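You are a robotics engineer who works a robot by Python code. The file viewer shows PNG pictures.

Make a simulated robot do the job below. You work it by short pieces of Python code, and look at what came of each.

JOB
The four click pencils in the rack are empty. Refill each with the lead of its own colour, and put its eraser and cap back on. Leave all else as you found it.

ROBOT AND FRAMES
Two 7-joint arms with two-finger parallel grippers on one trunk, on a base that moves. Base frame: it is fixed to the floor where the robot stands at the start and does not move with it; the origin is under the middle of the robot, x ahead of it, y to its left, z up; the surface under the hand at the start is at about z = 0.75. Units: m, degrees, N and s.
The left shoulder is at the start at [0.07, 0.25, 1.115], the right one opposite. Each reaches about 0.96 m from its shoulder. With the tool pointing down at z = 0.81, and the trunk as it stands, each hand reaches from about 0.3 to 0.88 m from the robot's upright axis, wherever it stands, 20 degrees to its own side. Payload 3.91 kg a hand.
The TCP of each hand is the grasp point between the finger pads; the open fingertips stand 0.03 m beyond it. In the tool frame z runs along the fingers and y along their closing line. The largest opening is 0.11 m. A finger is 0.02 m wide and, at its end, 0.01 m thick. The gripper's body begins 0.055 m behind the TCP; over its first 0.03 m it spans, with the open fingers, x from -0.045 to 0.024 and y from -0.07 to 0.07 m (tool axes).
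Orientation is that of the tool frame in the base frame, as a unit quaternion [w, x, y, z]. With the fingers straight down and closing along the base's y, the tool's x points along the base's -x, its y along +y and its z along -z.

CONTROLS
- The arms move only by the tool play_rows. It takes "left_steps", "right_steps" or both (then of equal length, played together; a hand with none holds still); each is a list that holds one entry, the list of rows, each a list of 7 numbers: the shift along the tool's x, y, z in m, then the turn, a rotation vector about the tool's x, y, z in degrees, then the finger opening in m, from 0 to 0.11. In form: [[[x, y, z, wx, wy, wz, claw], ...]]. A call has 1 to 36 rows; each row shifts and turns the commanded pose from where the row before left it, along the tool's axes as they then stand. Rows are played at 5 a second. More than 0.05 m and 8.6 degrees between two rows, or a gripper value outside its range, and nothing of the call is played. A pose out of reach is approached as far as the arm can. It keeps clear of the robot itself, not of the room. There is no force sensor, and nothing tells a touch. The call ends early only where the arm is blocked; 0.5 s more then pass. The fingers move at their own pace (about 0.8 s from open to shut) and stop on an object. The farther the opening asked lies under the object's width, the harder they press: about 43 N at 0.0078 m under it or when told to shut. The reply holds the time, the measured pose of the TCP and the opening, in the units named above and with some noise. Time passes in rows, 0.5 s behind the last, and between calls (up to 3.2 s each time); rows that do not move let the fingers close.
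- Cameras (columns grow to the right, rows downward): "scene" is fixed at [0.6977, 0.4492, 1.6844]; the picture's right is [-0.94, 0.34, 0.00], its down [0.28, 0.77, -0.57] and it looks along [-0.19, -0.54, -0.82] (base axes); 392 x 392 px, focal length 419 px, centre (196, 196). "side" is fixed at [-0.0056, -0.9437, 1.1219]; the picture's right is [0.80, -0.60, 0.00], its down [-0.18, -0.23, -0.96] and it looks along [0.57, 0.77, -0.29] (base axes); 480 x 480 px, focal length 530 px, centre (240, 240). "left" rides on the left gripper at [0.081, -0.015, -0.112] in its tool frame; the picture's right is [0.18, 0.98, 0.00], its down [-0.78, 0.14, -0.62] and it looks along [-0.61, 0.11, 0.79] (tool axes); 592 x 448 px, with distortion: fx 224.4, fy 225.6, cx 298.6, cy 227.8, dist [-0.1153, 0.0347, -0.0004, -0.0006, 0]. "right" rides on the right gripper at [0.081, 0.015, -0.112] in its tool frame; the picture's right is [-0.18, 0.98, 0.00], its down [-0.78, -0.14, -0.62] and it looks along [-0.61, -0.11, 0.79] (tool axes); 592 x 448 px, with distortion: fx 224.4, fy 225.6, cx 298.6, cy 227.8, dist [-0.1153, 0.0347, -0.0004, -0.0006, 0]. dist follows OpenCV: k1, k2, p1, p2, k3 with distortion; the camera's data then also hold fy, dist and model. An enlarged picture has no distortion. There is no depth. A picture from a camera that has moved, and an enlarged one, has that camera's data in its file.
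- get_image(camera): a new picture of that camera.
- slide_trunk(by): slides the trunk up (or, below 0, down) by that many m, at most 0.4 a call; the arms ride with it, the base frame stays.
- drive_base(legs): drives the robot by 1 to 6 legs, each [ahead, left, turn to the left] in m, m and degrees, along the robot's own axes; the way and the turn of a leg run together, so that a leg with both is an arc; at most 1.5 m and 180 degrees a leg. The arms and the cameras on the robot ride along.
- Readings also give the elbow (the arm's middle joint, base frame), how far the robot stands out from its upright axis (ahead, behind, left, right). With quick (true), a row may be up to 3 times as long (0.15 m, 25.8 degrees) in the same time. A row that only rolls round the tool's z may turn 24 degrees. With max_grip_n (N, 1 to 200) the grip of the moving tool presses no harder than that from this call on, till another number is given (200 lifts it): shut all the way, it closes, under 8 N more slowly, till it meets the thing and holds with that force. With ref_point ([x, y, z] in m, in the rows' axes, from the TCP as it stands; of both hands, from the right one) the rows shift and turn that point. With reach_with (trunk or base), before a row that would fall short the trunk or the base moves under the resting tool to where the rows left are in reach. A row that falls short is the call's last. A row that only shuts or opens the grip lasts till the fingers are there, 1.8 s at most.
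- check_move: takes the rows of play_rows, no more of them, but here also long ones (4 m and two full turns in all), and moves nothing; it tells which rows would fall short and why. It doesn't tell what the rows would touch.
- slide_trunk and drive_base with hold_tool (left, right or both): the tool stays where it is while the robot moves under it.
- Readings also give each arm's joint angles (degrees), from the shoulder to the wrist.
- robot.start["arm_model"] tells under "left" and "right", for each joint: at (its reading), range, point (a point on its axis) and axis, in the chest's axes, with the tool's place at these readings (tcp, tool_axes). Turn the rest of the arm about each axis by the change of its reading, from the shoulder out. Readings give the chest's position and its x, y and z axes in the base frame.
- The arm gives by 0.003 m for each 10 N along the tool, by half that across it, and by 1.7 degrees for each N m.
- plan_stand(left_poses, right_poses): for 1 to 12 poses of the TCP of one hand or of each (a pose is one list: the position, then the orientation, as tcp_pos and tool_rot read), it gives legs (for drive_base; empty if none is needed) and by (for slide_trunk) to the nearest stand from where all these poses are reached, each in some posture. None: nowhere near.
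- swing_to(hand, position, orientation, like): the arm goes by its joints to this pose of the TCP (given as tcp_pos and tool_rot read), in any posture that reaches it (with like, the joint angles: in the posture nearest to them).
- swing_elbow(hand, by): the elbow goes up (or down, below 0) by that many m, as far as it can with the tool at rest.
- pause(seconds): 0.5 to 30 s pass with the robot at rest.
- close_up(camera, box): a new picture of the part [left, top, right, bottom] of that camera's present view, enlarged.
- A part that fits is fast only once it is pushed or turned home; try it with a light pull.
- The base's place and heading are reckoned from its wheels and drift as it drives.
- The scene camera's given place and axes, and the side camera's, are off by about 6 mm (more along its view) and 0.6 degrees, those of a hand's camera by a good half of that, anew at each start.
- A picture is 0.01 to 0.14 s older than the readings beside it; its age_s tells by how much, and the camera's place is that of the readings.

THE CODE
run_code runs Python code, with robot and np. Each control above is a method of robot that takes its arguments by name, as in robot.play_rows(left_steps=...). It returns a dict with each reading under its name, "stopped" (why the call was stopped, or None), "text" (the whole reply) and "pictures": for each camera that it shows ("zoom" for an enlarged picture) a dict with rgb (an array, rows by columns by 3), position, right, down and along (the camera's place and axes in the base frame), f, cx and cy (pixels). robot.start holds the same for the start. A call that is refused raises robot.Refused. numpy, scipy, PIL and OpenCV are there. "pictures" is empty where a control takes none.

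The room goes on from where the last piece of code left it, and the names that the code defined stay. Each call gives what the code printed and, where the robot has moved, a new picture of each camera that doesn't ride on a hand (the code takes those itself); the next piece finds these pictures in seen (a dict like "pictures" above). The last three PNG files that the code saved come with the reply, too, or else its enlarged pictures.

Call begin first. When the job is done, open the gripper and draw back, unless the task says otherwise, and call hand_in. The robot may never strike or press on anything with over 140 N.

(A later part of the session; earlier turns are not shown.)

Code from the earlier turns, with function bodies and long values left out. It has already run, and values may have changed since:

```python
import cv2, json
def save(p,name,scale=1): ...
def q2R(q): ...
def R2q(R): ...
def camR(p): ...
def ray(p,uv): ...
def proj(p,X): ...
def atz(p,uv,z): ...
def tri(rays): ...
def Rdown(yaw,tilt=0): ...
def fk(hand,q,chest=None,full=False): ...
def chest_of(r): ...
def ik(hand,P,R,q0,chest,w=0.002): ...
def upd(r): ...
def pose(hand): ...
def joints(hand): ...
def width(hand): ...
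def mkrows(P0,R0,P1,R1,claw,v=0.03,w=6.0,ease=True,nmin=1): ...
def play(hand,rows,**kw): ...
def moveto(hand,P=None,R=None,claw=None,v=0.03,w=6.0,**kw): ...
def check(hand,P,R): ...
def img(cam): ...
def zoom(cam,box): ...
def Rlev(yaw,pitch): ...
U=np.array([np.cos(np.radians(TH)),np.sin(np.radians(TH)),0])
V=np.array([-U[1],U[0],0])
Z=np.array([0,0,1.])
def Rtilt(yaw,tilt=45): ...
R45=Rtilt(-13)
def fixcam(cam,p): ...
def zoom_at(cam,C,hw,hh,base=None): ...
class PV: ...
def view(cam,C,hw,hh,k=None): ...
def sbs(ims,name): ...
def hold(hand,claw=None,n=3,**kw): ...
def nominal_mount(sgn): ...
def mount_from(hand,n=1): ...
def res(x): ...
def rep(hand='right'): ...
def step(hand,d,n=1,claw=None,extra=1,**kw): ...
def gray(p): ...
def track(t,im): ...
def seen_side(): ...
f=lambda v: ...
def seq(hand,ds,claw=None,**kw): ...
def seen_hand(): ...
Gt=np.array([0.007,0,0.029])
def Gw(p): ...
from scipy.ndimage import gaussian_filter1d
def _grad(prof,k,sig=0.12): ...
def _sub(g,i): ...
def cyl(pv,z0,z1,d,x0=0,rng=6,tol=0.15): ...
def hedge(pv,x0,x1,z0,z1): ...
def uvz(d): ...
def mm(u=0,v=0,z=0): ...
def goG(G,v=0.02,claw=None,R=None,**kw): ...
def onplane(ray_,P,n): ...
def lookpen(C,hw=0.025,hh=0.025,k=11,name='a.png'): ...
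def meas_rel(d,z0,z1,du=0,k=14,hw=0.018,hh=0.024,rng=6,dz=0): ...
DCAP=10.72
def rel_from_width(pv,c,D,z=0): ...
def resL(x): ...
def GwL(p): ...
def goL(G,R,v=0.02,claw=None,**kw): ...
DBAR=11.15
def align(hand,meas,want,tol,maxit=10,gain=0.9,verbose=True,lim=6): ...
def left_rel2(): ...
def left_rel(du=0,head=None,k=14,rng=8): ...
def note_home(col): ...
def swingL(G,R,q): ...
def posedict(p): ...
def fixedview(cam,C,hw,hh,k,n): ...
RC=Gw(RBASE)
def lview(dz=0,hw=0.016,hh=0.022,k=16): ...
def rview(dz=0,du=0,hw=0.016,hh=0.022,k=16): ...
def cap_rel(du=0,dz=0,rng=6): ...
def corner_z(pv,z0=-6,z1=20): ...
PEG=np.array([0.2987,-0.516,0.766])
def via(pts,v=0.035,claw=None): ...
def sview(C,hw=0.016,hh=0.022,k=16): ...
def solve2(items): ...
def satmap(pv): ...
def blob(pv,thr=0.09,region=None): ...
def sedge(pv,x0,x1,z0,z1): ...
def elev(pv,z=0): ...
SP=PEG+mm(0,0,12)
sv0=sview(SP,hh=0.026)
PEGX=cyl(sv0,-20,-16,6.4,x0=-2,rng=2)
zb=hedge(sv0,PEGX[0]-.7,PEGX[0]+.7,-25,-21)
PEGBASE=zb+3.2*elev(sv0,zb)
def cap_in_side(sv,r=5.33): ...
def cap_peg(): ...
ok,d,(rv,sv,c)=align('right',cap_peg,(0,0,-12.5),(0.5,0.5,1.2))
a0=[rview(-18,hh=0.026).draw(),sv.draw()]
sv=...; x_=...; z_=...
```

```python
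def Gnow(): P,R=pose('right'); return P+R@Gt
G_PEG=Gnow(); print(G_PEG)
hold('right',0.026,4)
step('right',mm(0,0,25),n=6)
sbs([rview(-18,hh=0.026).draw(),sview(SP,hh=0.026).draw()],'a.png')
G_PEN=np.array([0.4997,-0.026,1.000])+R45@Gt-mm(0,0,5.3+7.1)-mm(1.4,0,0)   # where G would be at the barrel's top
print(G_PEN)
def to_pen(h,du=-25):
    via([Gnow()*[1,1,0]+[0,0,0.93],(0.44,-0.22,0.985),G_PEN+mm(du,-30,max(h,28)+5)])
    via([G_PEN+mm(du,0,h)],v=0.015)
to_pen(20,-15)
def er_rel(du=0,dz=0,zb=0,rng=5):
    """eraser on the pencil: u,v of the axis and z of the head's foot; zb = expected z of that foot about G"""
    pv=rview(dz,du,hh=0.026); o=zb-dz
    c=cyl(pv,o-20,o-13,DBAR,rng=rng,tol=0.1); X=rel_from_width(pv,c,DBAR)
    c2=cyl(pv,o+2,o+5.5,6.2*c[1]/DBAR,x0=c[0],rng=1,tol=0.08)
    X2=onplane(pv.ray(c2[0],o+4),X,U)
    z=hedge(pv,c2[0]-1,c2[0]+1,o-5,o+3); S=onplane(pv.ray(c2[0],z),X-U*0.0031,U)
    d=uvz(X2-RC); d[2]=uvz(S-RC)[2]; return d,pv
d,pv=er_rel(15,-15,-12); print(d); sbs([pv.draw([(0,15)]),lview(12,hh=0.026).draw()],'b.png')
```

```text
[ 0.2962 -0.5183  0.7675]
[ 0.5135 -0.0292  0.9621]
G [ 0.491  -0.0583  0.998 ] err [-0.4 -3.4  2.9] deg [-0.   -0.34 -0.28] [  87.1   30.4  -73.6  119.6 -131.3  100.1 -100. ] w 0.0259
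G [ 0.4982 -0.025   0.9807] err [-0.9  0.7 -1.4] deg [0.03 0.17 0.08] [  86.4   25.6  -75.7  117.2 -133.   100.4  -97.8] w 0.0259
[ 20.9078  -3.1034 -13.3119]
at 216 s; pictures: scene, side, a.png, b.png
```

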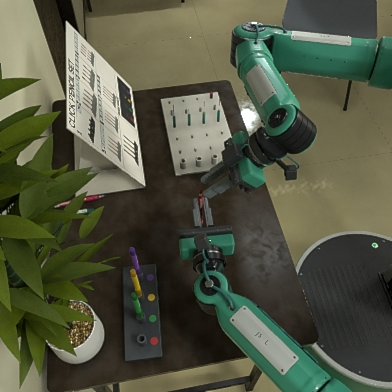

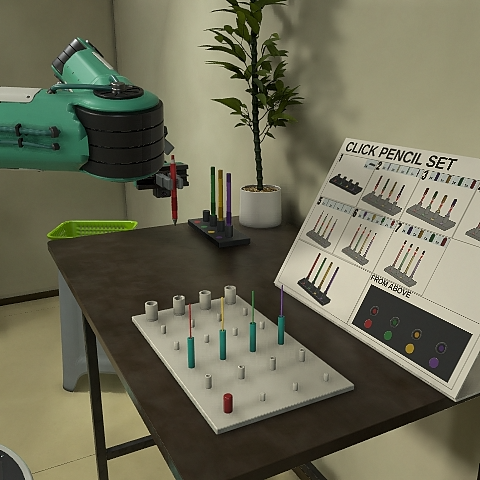

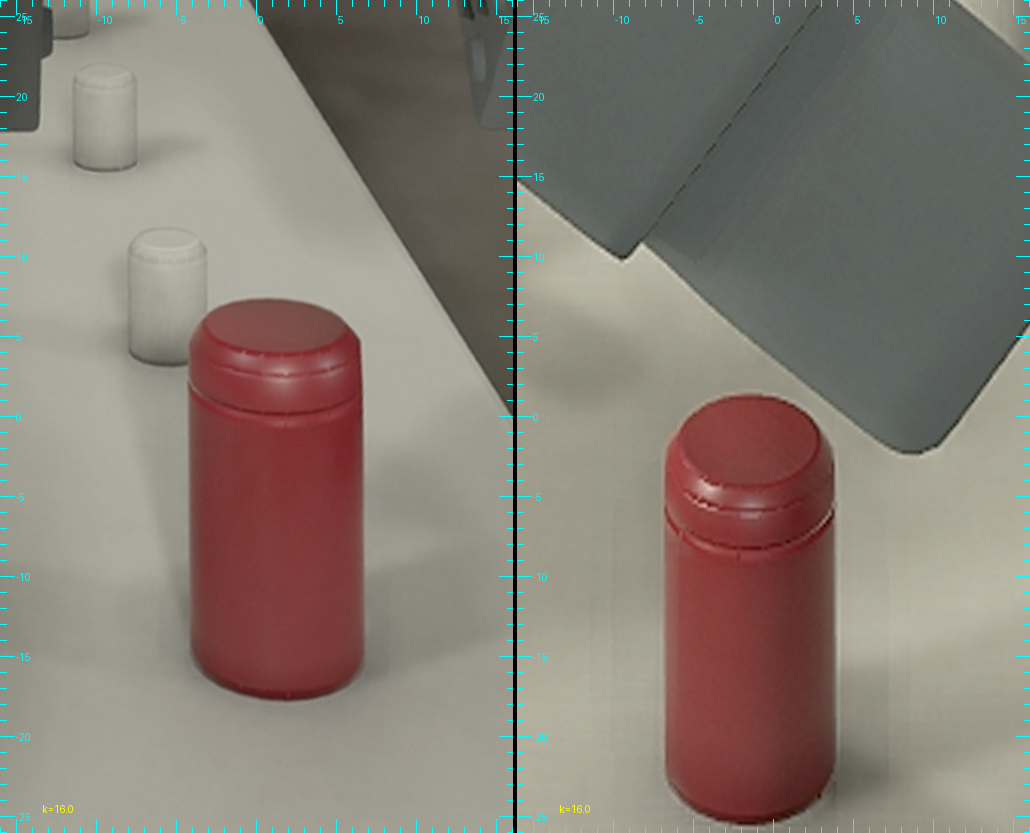

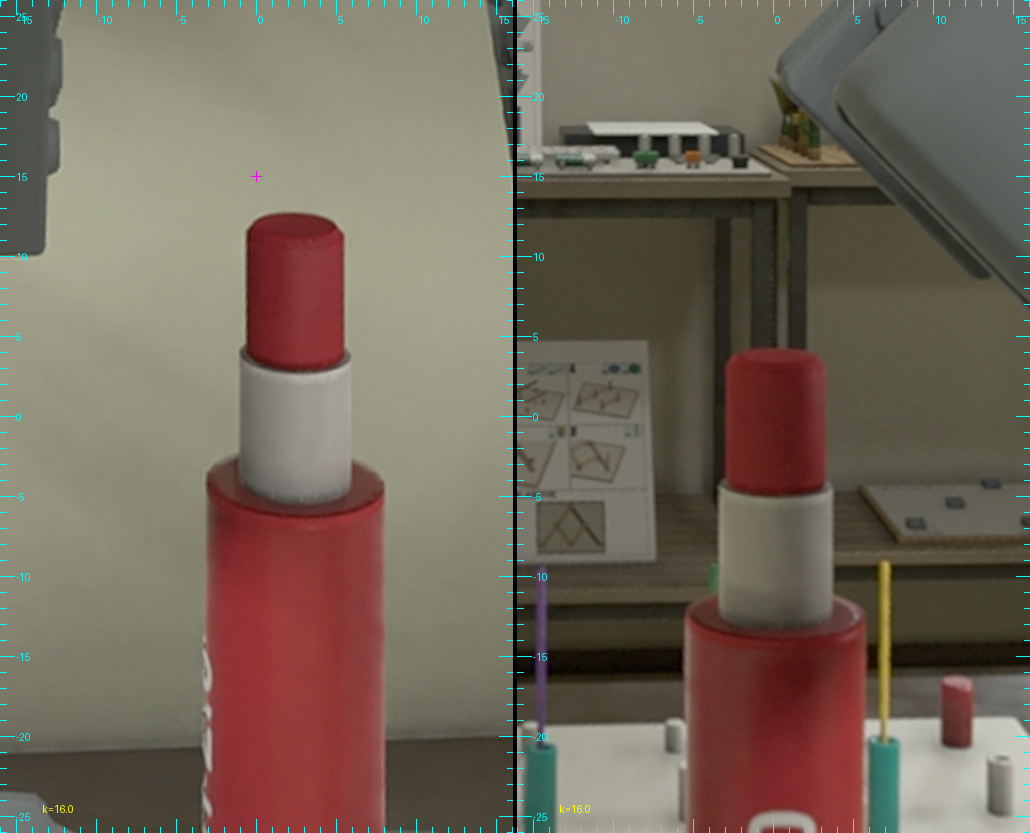

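```python
def align(hand,meas,want,tol,maxit=14,verbose=True,lim=6):
    want=np.array(want,float); tol=np.array(tol,float)
    for i in range(maxit):
        d,pv=meas(); e=d-want
        if verbose: print(i,d.round(2))
        if np.any(~np.isfinite(e)) or np.abs(e).max()>lim: print('bad measure'); return False,d,pv
        if np.all(np.abs(e)<=tol): return True,d,pv
        m=np.where(np.abs(e)>2,e-0.8*np.sign(e),0.6*e)
        step(hand,mm(*m),n=max(1,int(np.linalg.norm(m)/1.0)))
    d,pv=meas(); print('end',d.round(2)); return bool(np.all(np.abs(d-want)<=tol)),d,pv
def er_rel(du=0,dz=-5,zb=-1.5,rng=5):
    pv=rview(dz,du,hh=0.026); o=zb-dz
    c=cyl(pv,o-15,o-11,11.1,rng=rng,tol=0.1); X=rel_from_width(pv,c,11.1)
    c2=cyl(pv,o+2,o+5.5,6.2*c[1]/11.1,x0=c[0],rng=1,tol=0.08)
    X2=onplane(pv.ray(c2[0],o+4),X,U)
    z=hedge(pv,c2[0]-1,c2[0]+1,o-5,o+3); S=onplane(pv.ray(c2[0],z),X-U*0.0031,U)
    d=uvz(X2-RC); d[2]=uvz(S-RC)[2]; return d,pv
d,pv=er_rel(15,-15,-12); print(d)
step('right',mm(16,d[1],-10),n=8)
ok,d,pv=align('right',er_rel,(-0.5,0,-1.3),(1.2,0.3,0.5))
sbs([pv.draw([(0,5)]),lview(12,hh=0.026).draw()],'a.png')
```

```text
[ 18.0533  -2.7728 -12.2832]
0 [-0.19 -2.39 -1.54]
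1 [-0.45  0.13 -1.76]
at 218 s; pictures: scene, side, a.png
```

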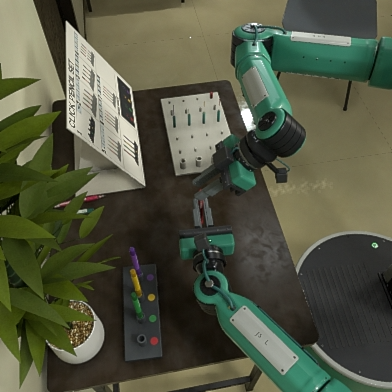

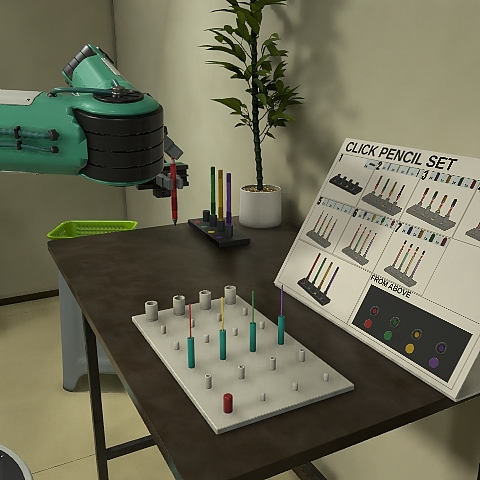

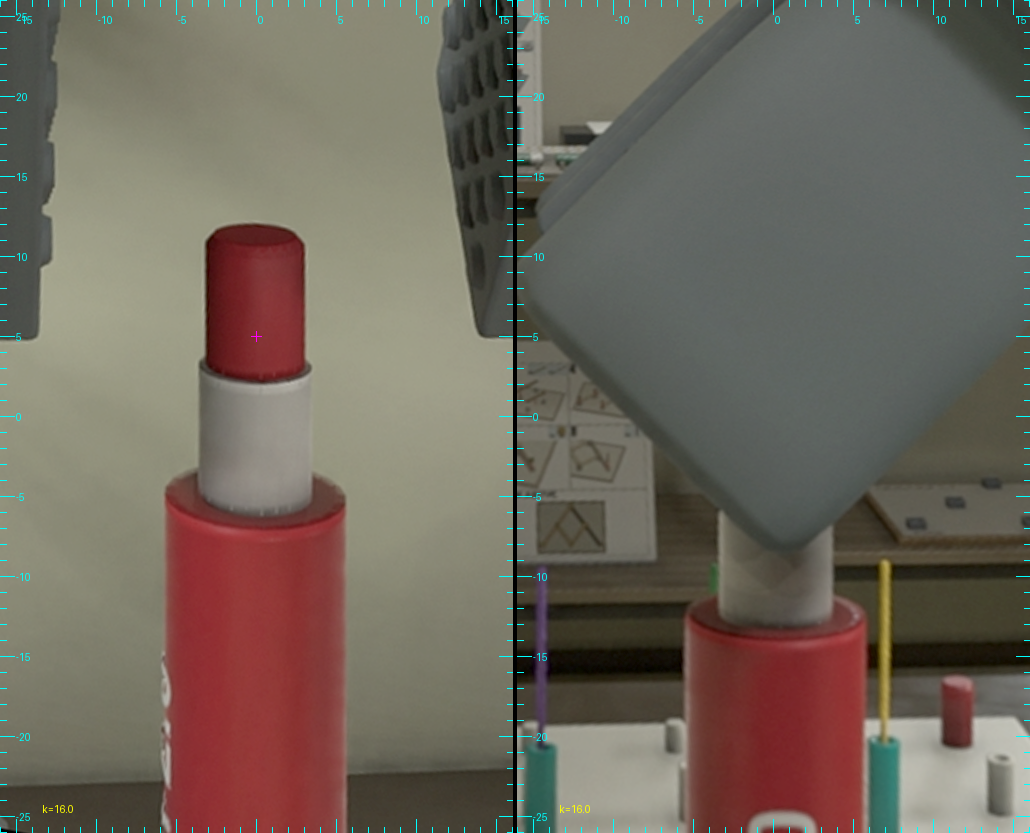

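```python
hold('right',0.0,1,max_grip_n=25); hold('right',0.0,2); print(width('right'))
sbs([rview(-5).draw([(0,5)]),lview(12).draw()],'a.png')
def pull(maxmm=10,zc=8,first=3):
    ref=lview(zc); tot=0
    while tot<maxmm:
        dz=first if tot==0 else 2
        step('right',mm(0,0,dz),n=int(dz),extra=1); tot+=dz
        pl_=lview(zc); diff=np.abs(pl_.im[250:420,200:330].astype(float)-ref.im[250:420,200:330]).mean()
        print('pulled',tot,'change',round(diff,1),width('right'))
        if diff>8: return True
    return False
print(pull())
sbs([rview(-5).draw([(0,5)]),lview(12).draw()],'b.png')
```

```text
0.0048
pulled 3 change 17.0 0.0048
True
at 221 s; pictures: scene, side, a.png, b.png
```

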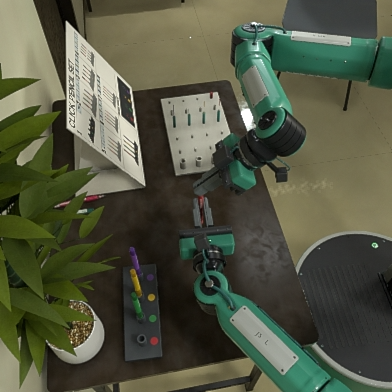

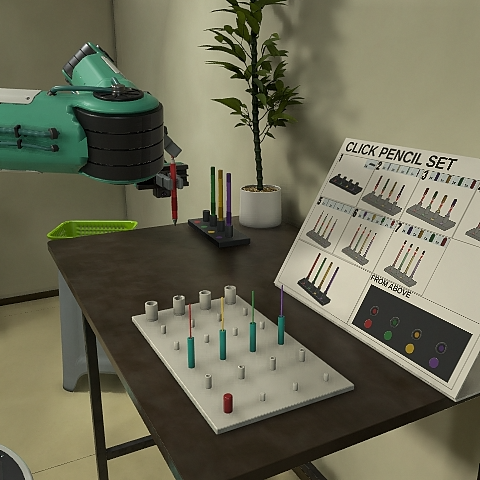

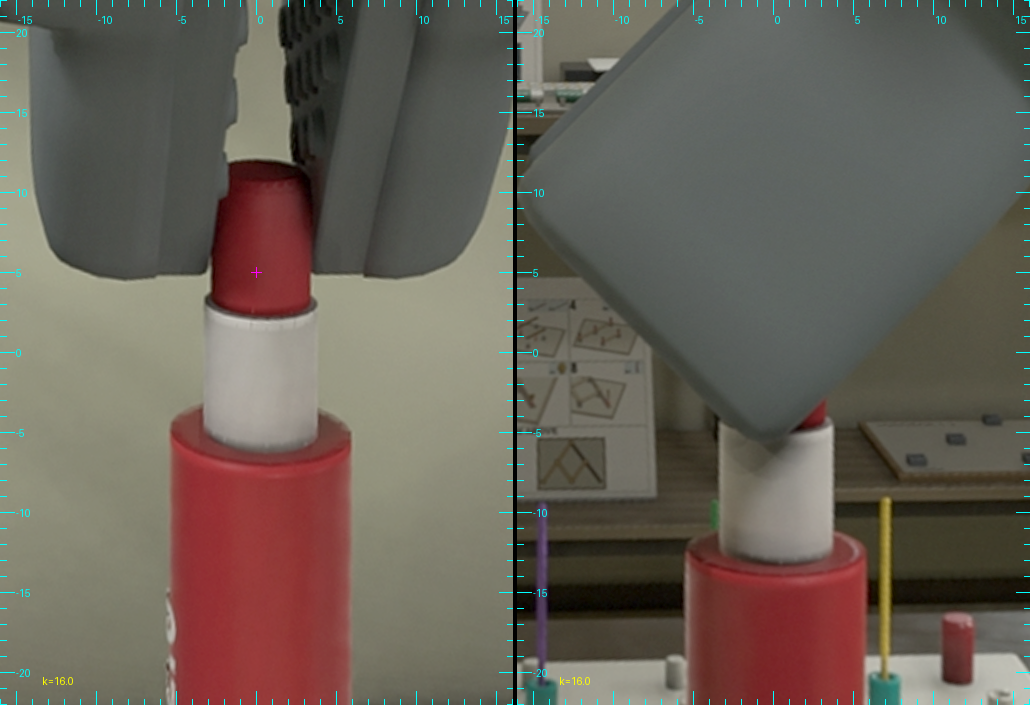

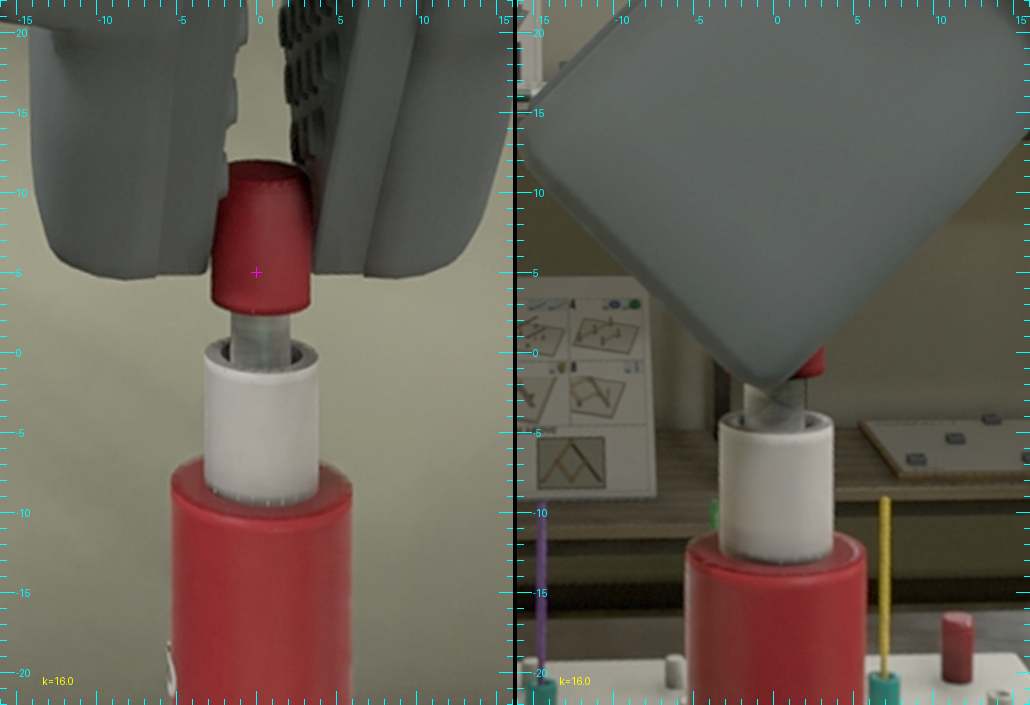

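```python
step('right',mm(0,0,12),n=8)
sbs([rview(-10).draw([(0,10)]),lview(14).draw()],'a.png')
```

```text
at 223 s; pictures: scene, side, a.png
```

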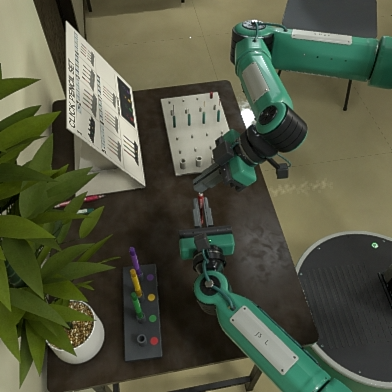

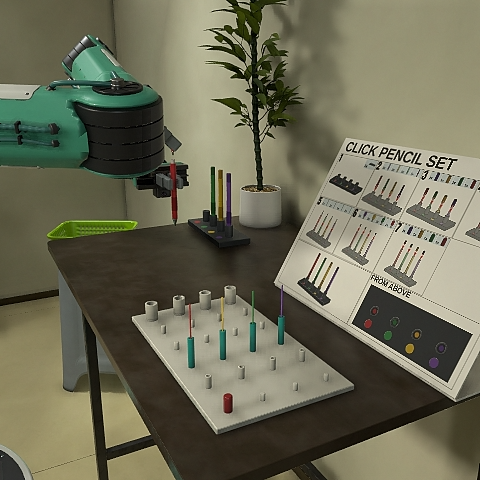

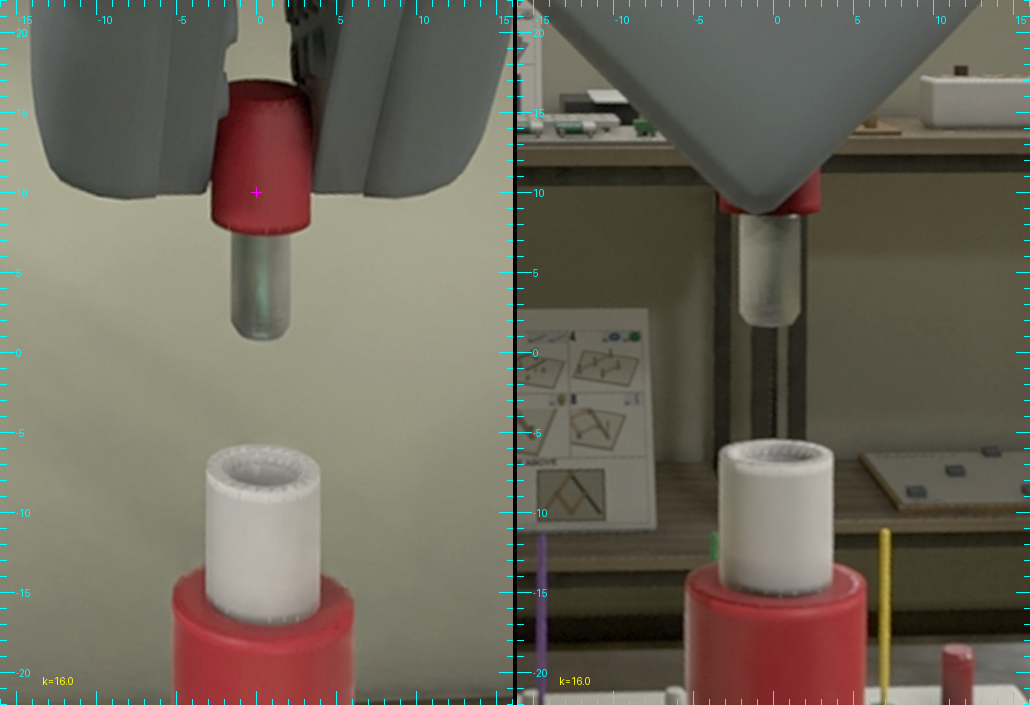

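```python
SOCK=np.array([0.303,-0.465,0.776])
def to_tray(G,h=0.925):
    g=Gnow(); via([g+mm(-10,-15,8),(0.44,-0.22,0.985),np.array([G[0],G[1],h])])
    via([G],v=0.02)
to_tray(SOCK+mm(0.5,0,28))
SS=np.array([0.307,-0.463,0.780])
rv=rview(-18,hh=0.026); sv=sview(SS,hh=0.026)
sbs([rv.draw([(0,18)]),sv.draw()],'a.png')
```

```text
G [ 0.3018 -0.4655  0.924 ] err [-1.5 -0.7 -1. ] deg [ 0.1   0.02 -0.14] [  66.9  102.7  -68.   125.6 -110.2   46.9 -145.3] w 0.0048
G [ 0.3044 -0.4637  0.8031] err [ 0.5  1.6 -0.9] deg [ 0.05  0.13 -0.29] [  58.7   98.6  -80.3  123.2 -134.1   33.5 -128.8] w 0.0048
at 231 s; pictures: scene, side, a.png
```

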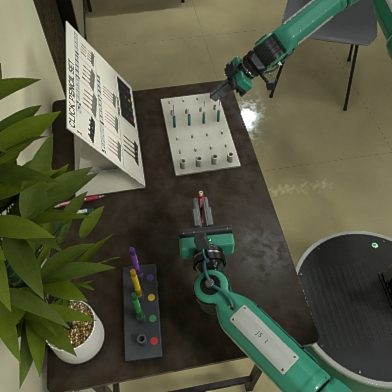

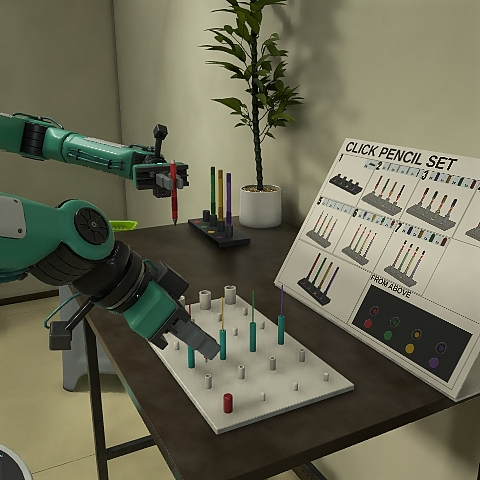

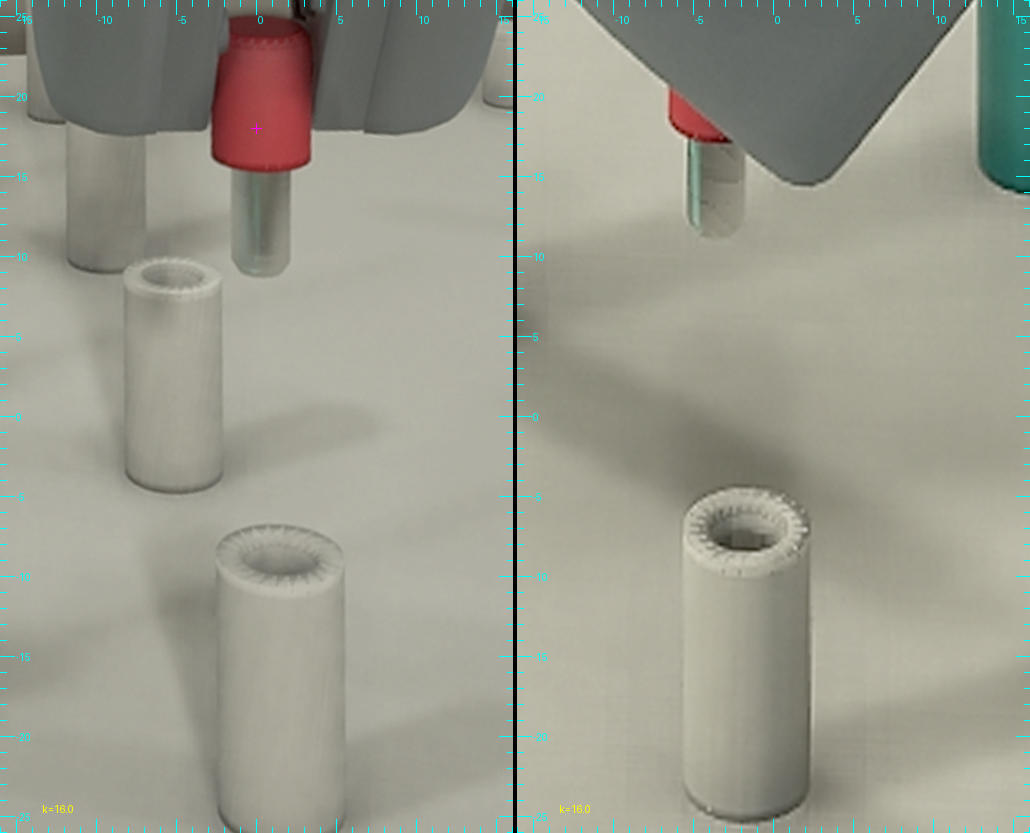

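```python
SOCKX=cyl(sv,-20,-13,7.9,x0=-1.7,rng=1.5); SOCKTOP=-7.1; print(SOCKX)
def er_in_side(sv):
    m=blob(sv,thr=0.10,region=(-12,8,-16,26)); zb0=sv.zs[m.any(1)].min(); xl0=sv.xs[m.any(0)].min()
    xl=sedge(sv,xl0-0.6,xl0+0.6,zb0+1.6,zb0+2.6); return xl+3.1,zb0+2.8*elev(sv,zb0)
def er_sock():
    sv=sview(SS,hh=0.026); xs_,zs_=er_in_side(sv); h=zs_-SOCKTOP   # head's foot above the socket's top
    rv=rview(-18,hh=0.026); xh=cyl(rv,16.3,17.5,6.2,rng=1.5,tol=0.06)[0]
    zc=18-1.8-h
    c=cyl(rv,zc-13,zc-6,7.9,x0=xh,rng=4,tol=0.06)
    d=solve2([(rv,xh,c[0]),(sv,xs_,SOCKX[0])])
    return np.array([d[0],d[1],-h]),(rv,sv,c,xh)
d,(rv,sv,c,xh)=er_sock(); print(d,c,xh)
step('right',mm(d[0],d[1],d[2]+12),n=8)
ok,d,(rv,sv,c,xh)=align('right',er_sock,(0,0,-9.5),(0.4,0.4,1.0)); print(c,xh)
sbs([rv.draw(),sv.draw()],'a.png')
```

```text
(np.float64(-1.6381792951235497), np.float64(7.949132623415705), np.float64(162.25550186507982))
[  1.3689  -1.5598 -25.6865] (np.float64(1.6885634747679248), np.float64(7.77079706580734), np.float64(60.487535189672606)) 0.2900067005272504
0 [  0.24  -0.25 -12.31]
1 [ 0.48  0.72 -9.2 ]
2 [ 0.44  0.36 -9.95]
3 [  0.44   0.42 -10.08]
4 [ -0.66   0.33 -10.01]
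5 [ -0.61   0.28 -10.01]
6 [-0.55  0.02 -9.83]
7 [-0.56 -0.31 -9.64]
8 [ 0.63  0.18 -8.65]
9 [ 0.62  0.24 -8.71]
10 [-0.51  0.12 -9.83]
11 [ -0.63  -0.27 -10.82]
12 [ 0.55 -0.63 -9.45]
13 [-0.43  0.26 -9.76]
end [ 0.47 -0.2  -9.52]
(np.float64(0.44611391917704424), np.float64(7.7867674351170315), np.float64(60.88856048557948)) 0.29675063482693886
at 240 s; pictures: scene, side, a.png
```

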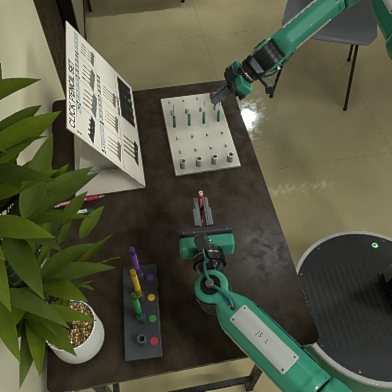

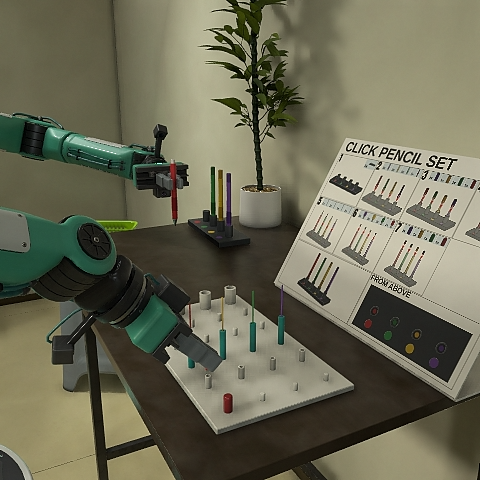

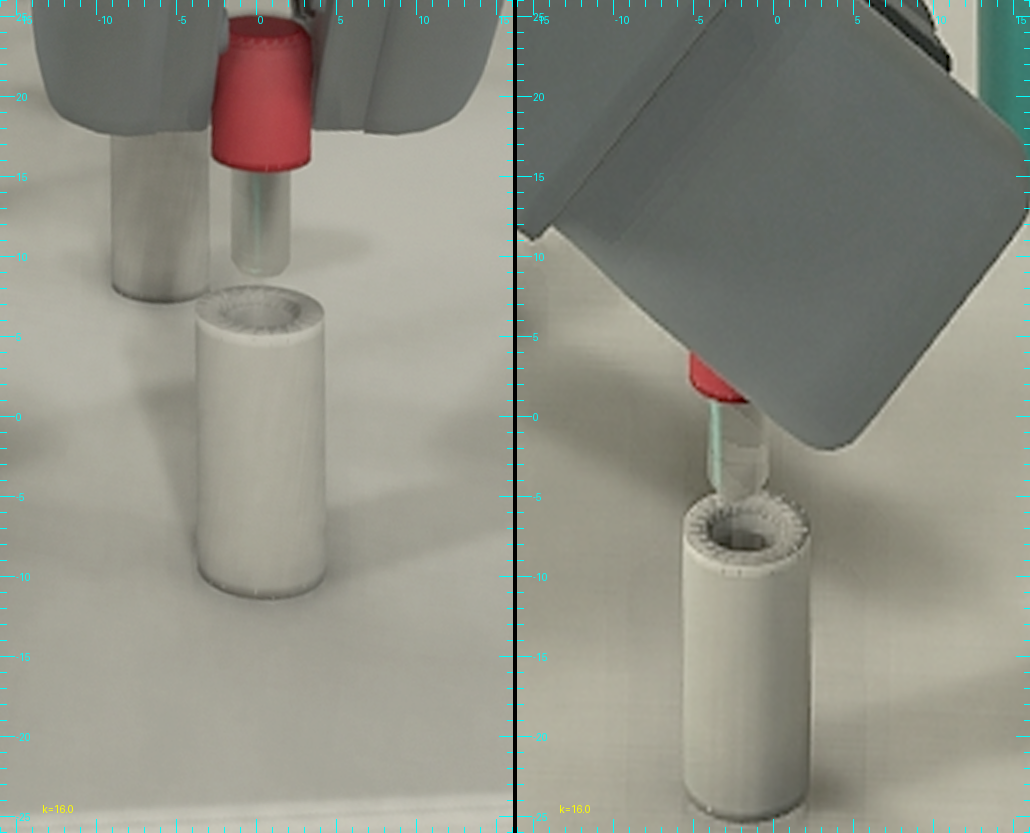

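```python
step('right',mm(0.2,0,-5),n=5)
d,(rv,sv,c,xh)=er_sock(); print(d,xh); sbs([rv.draw(),sv.draw()],'a.png')
if d[2]>-6 and np.abs(d[:2]).max()<1:
    step('right',mm(0,0,d[2]+0.9),n=4)
    d,(rv,sv,c,xh)=er_sock(); print(d,xh); sbs([rv.draw(),sv.draw()],'b.png')
```

```text
[ 0.0918 -0.6151 -3.1098] 0.28646504375974047
[ 0.847  -0.2358 -2.6123] 0.28808097254293585
at 243 s; pictures: scene, side, a.png, b.png
```

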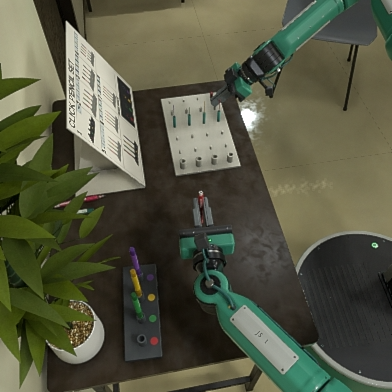

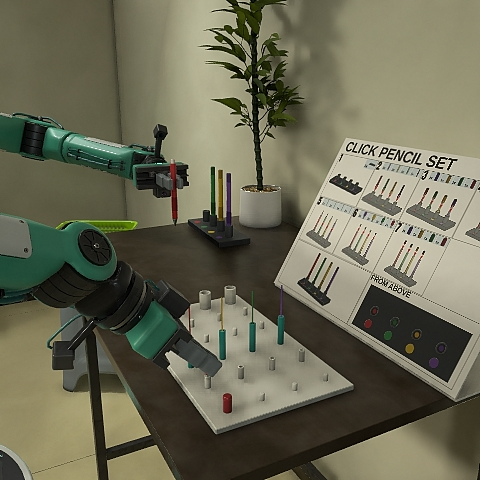

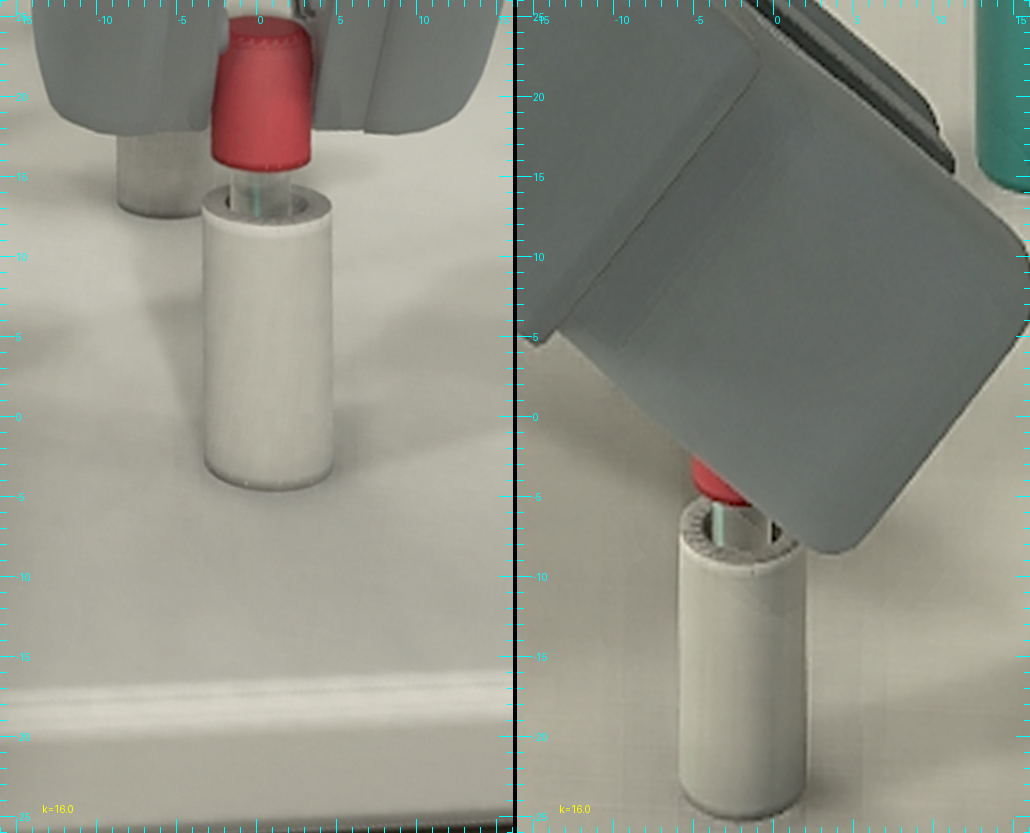

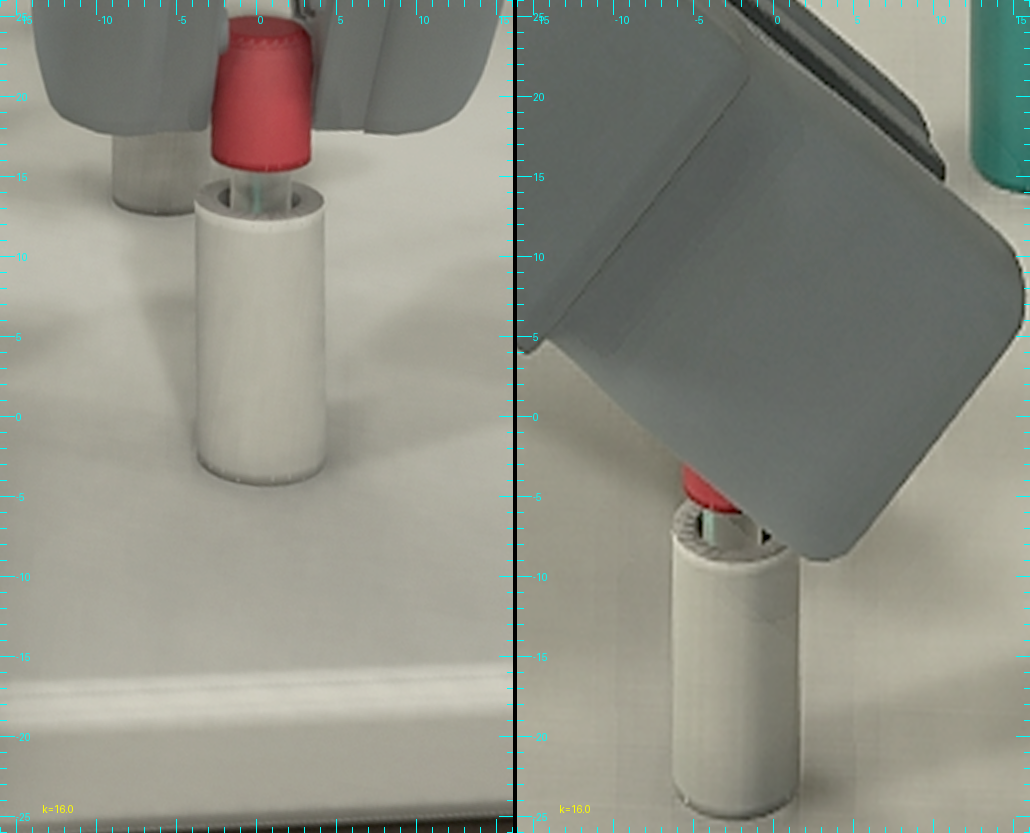

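```python
step('right',mm(0,0,1.5),n=2)
d,(rv,sv,c,xh)=er_sock(); print(d)
G_SOCK=Gnow(); print(G_SOCK)
hold('right',0.024,4)
step('right',mm(0,0,22),n=6)
sbs([rview(-18,hh=0.026).draw(),sview(SS,hh=0.026).draw()],'a.png')
```

```text
[ 0.9033 -0.4951 -2.9232]
[ 0.3053 -0.4645  0.7797]
at 246 s; pictures: scene, side, a.png
```

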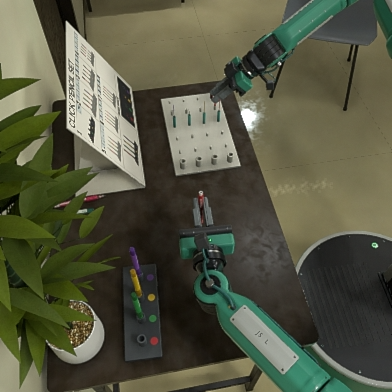

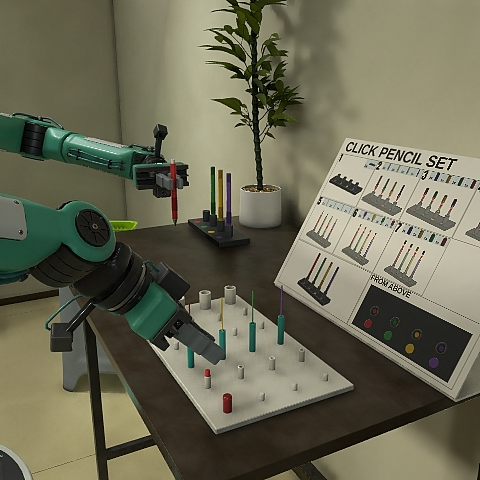

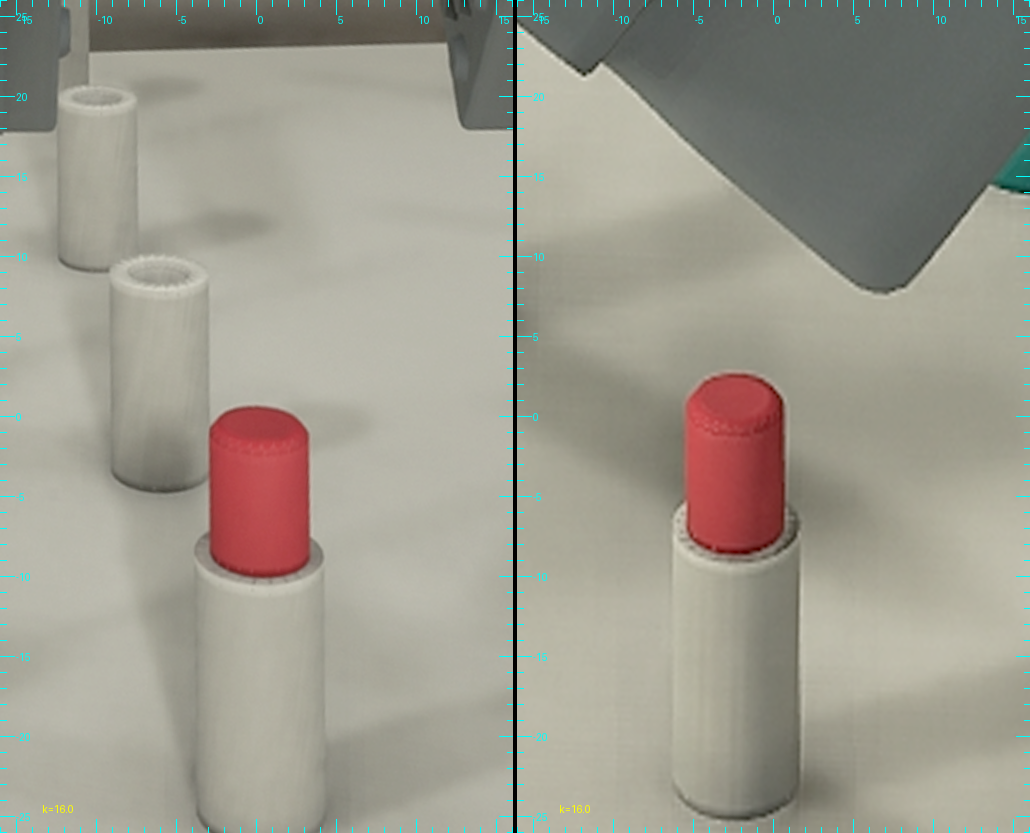

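```python
TU=np.array([0.451-0.316,-0.433+0.411,0]); TU/=np.linalg.norm(TU)
LEAD={c:np.array([0.3135,-0.4125,0.851])+TU*0.0457*i for i,c in enumerate(['red','yellow','green','purple'])}
g=Gnow()
via([g+mm(-35,0,35)],v=0.015,claw=0.02)
via([LEAD['red']+mm(-35,0,-12)],v=0.015)
via([LEAD['red']+mm(-20,0,-12)],v=0.01)
rv=rview(-18,20,hw=0.02,hh=0.04,k=11); sv=view('side',LEAD['red']+mm(0,0,-30),0.025,0.04,11)
sbs([rv.draw([(0,18)]),sv.draw()],'a.png')
```

```text
G [ 0.271  -0.4555  0.838 ] err [-0.3  1.8  1.7] deg [-0.3  -0.3  -0.16] [  58.7  106.   -77.1  128.9 -128.4   33.5 -132.7] w 0.0198
G [ 0.2788 -0.4047  0.8397] err [-0.6 -0.2  0.7] deg [ 0.27 -0.    0.06] [  59.6  102.5  -76.6  135.  -135.    41.  -123.3] w 0.0198
G [ 0.2937 -0.4094  0.837 ] err [ 0.  -1.5 -2. ] deg [-0.02  0.29 -0.07] [  59.5  100.   -75.4  133.  -134.1   42.4 -124.4] w 0.0198
at 251 s; pictures: scene, side, a.png
```

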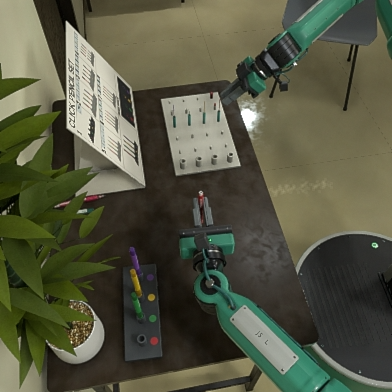

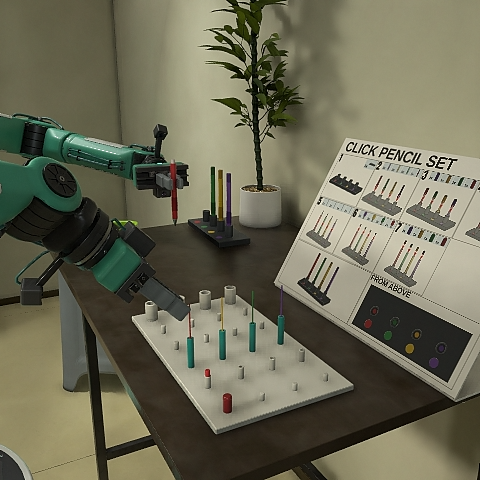

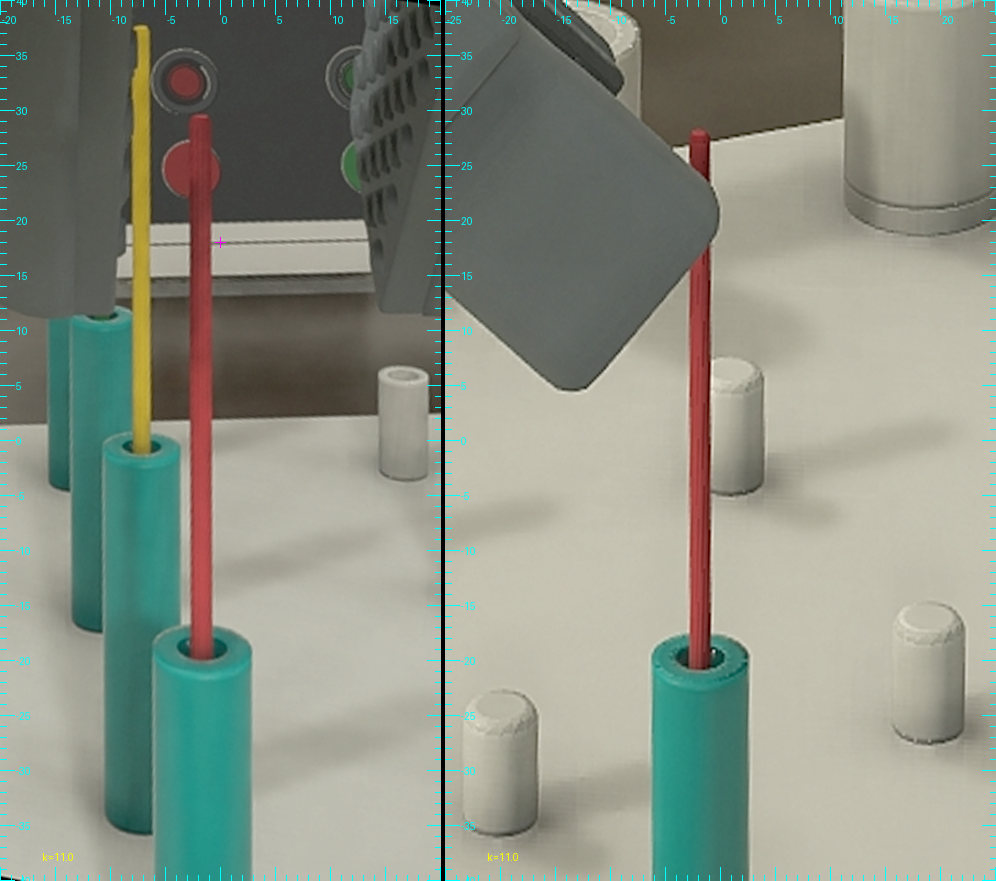

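```python
def colmap(im,col):
    f=im.astype(np.float32)+6; f=f/f.sum(2,keepdims=True); R_,G_,B_=f[...,0],f[...,1],f[...,2]
    return {'red':R_-np.maximum(G_,B_),'yellow':np.minimum(R_,G_*1.25)-B_-0.06,'green':G_-np.maximum(R_,B_*1.15),'purple':np.minimum(B_,R_*1.4)-G_}[col]
def leadx(pv,col,z0,z1,x0=0,rng=4):
    m=(pv.zs>=z0)&(pv.zs<=z1); prof=colmap(pv.im[m],col).mean(0)
    sm=gaussian_filter1d(prof,0.5*pv.k)-gaussian_filter1d(prof,2.5*pv.k); sm[np.abs(pv.xs-x0)>rng]=-9
    xc=pv.xs[np.argmax(sm)]; c=cyl(pv,z0,z1,2.0,x0=xc,rng=0.5,tol=0.22)
    return c[0] if np.isfinite(c[0]) else xc
def lead_rel(col):
    pv=rview(-8,0,hh=0.026); x=leadx(pv,col,-14,-6)
    cm=colmap(pv.im,col)[:,np.abs(pv.xs-x)<0.5].mean(1); ref=np.median(cm[(pv.zs>-14)&(pv.zs<-6)])
    top=hedge(pv,x-0.4,x+0.4,16,24)
    return np.array([0,-x,top-8]),pv
step('right',mm(21,1.75,-0.4),n=10)
ok,d,pv=align('right',lambda:lead_rel('red'),(0,0,12),(1,0.35,2))
sv=view('side',LEAD['red']+mm(0,0,-20),0.016,0.026,16)
sbs([pv.draw([(0,8)]),sv.draw()],'a.png')
```

```text
0 [ 0.   -1.   10.87]
1 [ 0.   -1.16 11.72]
2 [ 0.    0.48 11.38]
3 [ 0.    0.31 11.91]
at 256 s; pictures: scene, side, a.png
```

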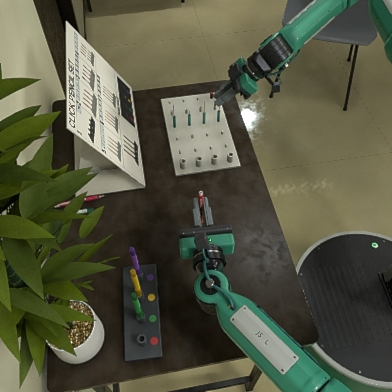

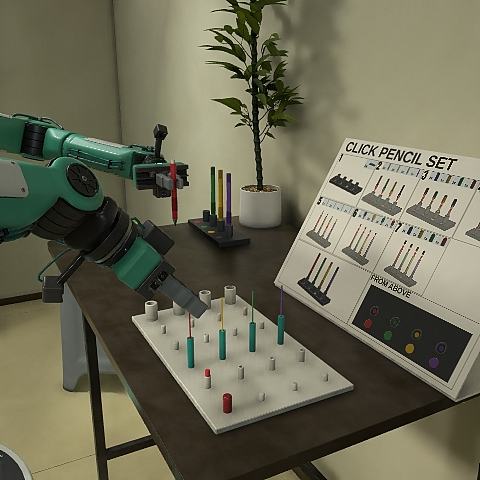

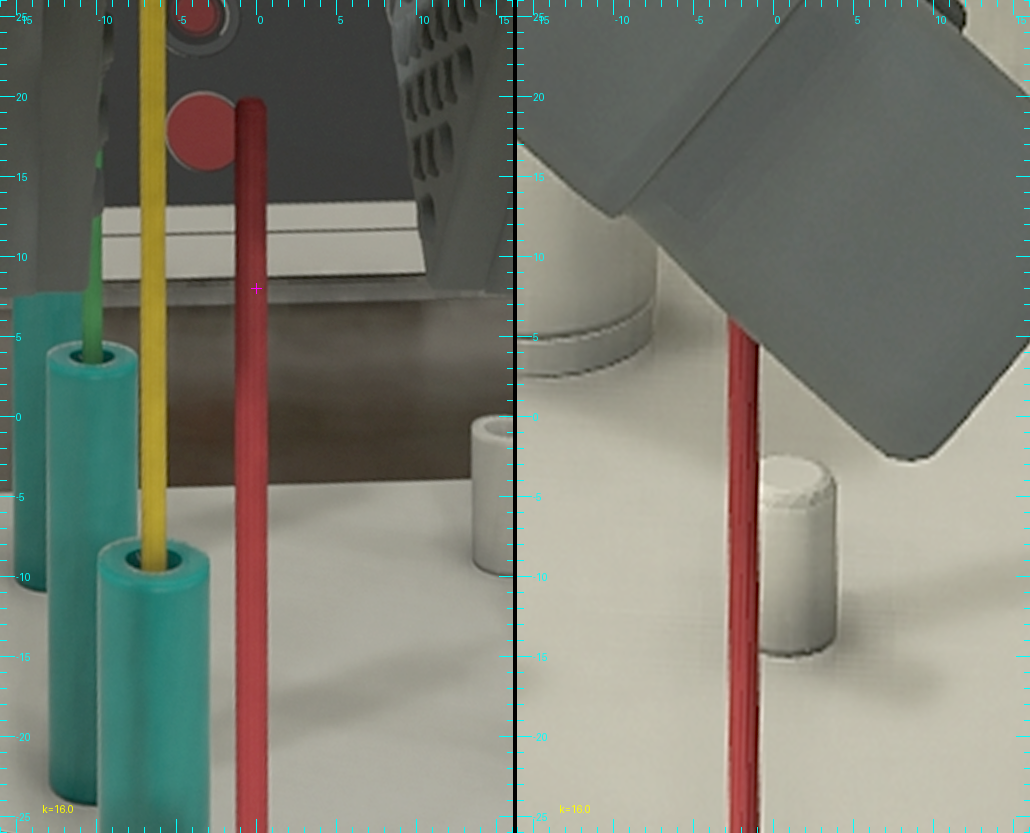

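```python
step('right',mm(-2,0.5,0),n=2)
ok,d,pv=align('right',lambda:lead_rel('red'),(0,-0.35,12),(1,0.3,2))
a0=[pv.draw([(0,8)]),view('side',LEAD['red']+mm(0,0,-20),0.016,0.026,16).draw()]; sbs(a0,'a.png')
if ok:
    hold('right',0.005,4,max_grip_n=12); print(width('right'))
    hold('right',0.0008,4); print(width('right'))
    sbs([rview(-8,0,hh=0.026).draw([(0,8)]),view('side',LEAD['red']+mm(0,0,-20),0.016,0.026,16).draw()],'b.png')
```

```text
0 [ 0.    0.74 12.77]
1 [ 0.    0.51 12.72]
2 [ 0.   -0.48 11.89]
0.0054
0.0004
at 260 s; pictures: scene, side, a.png, b.png
```

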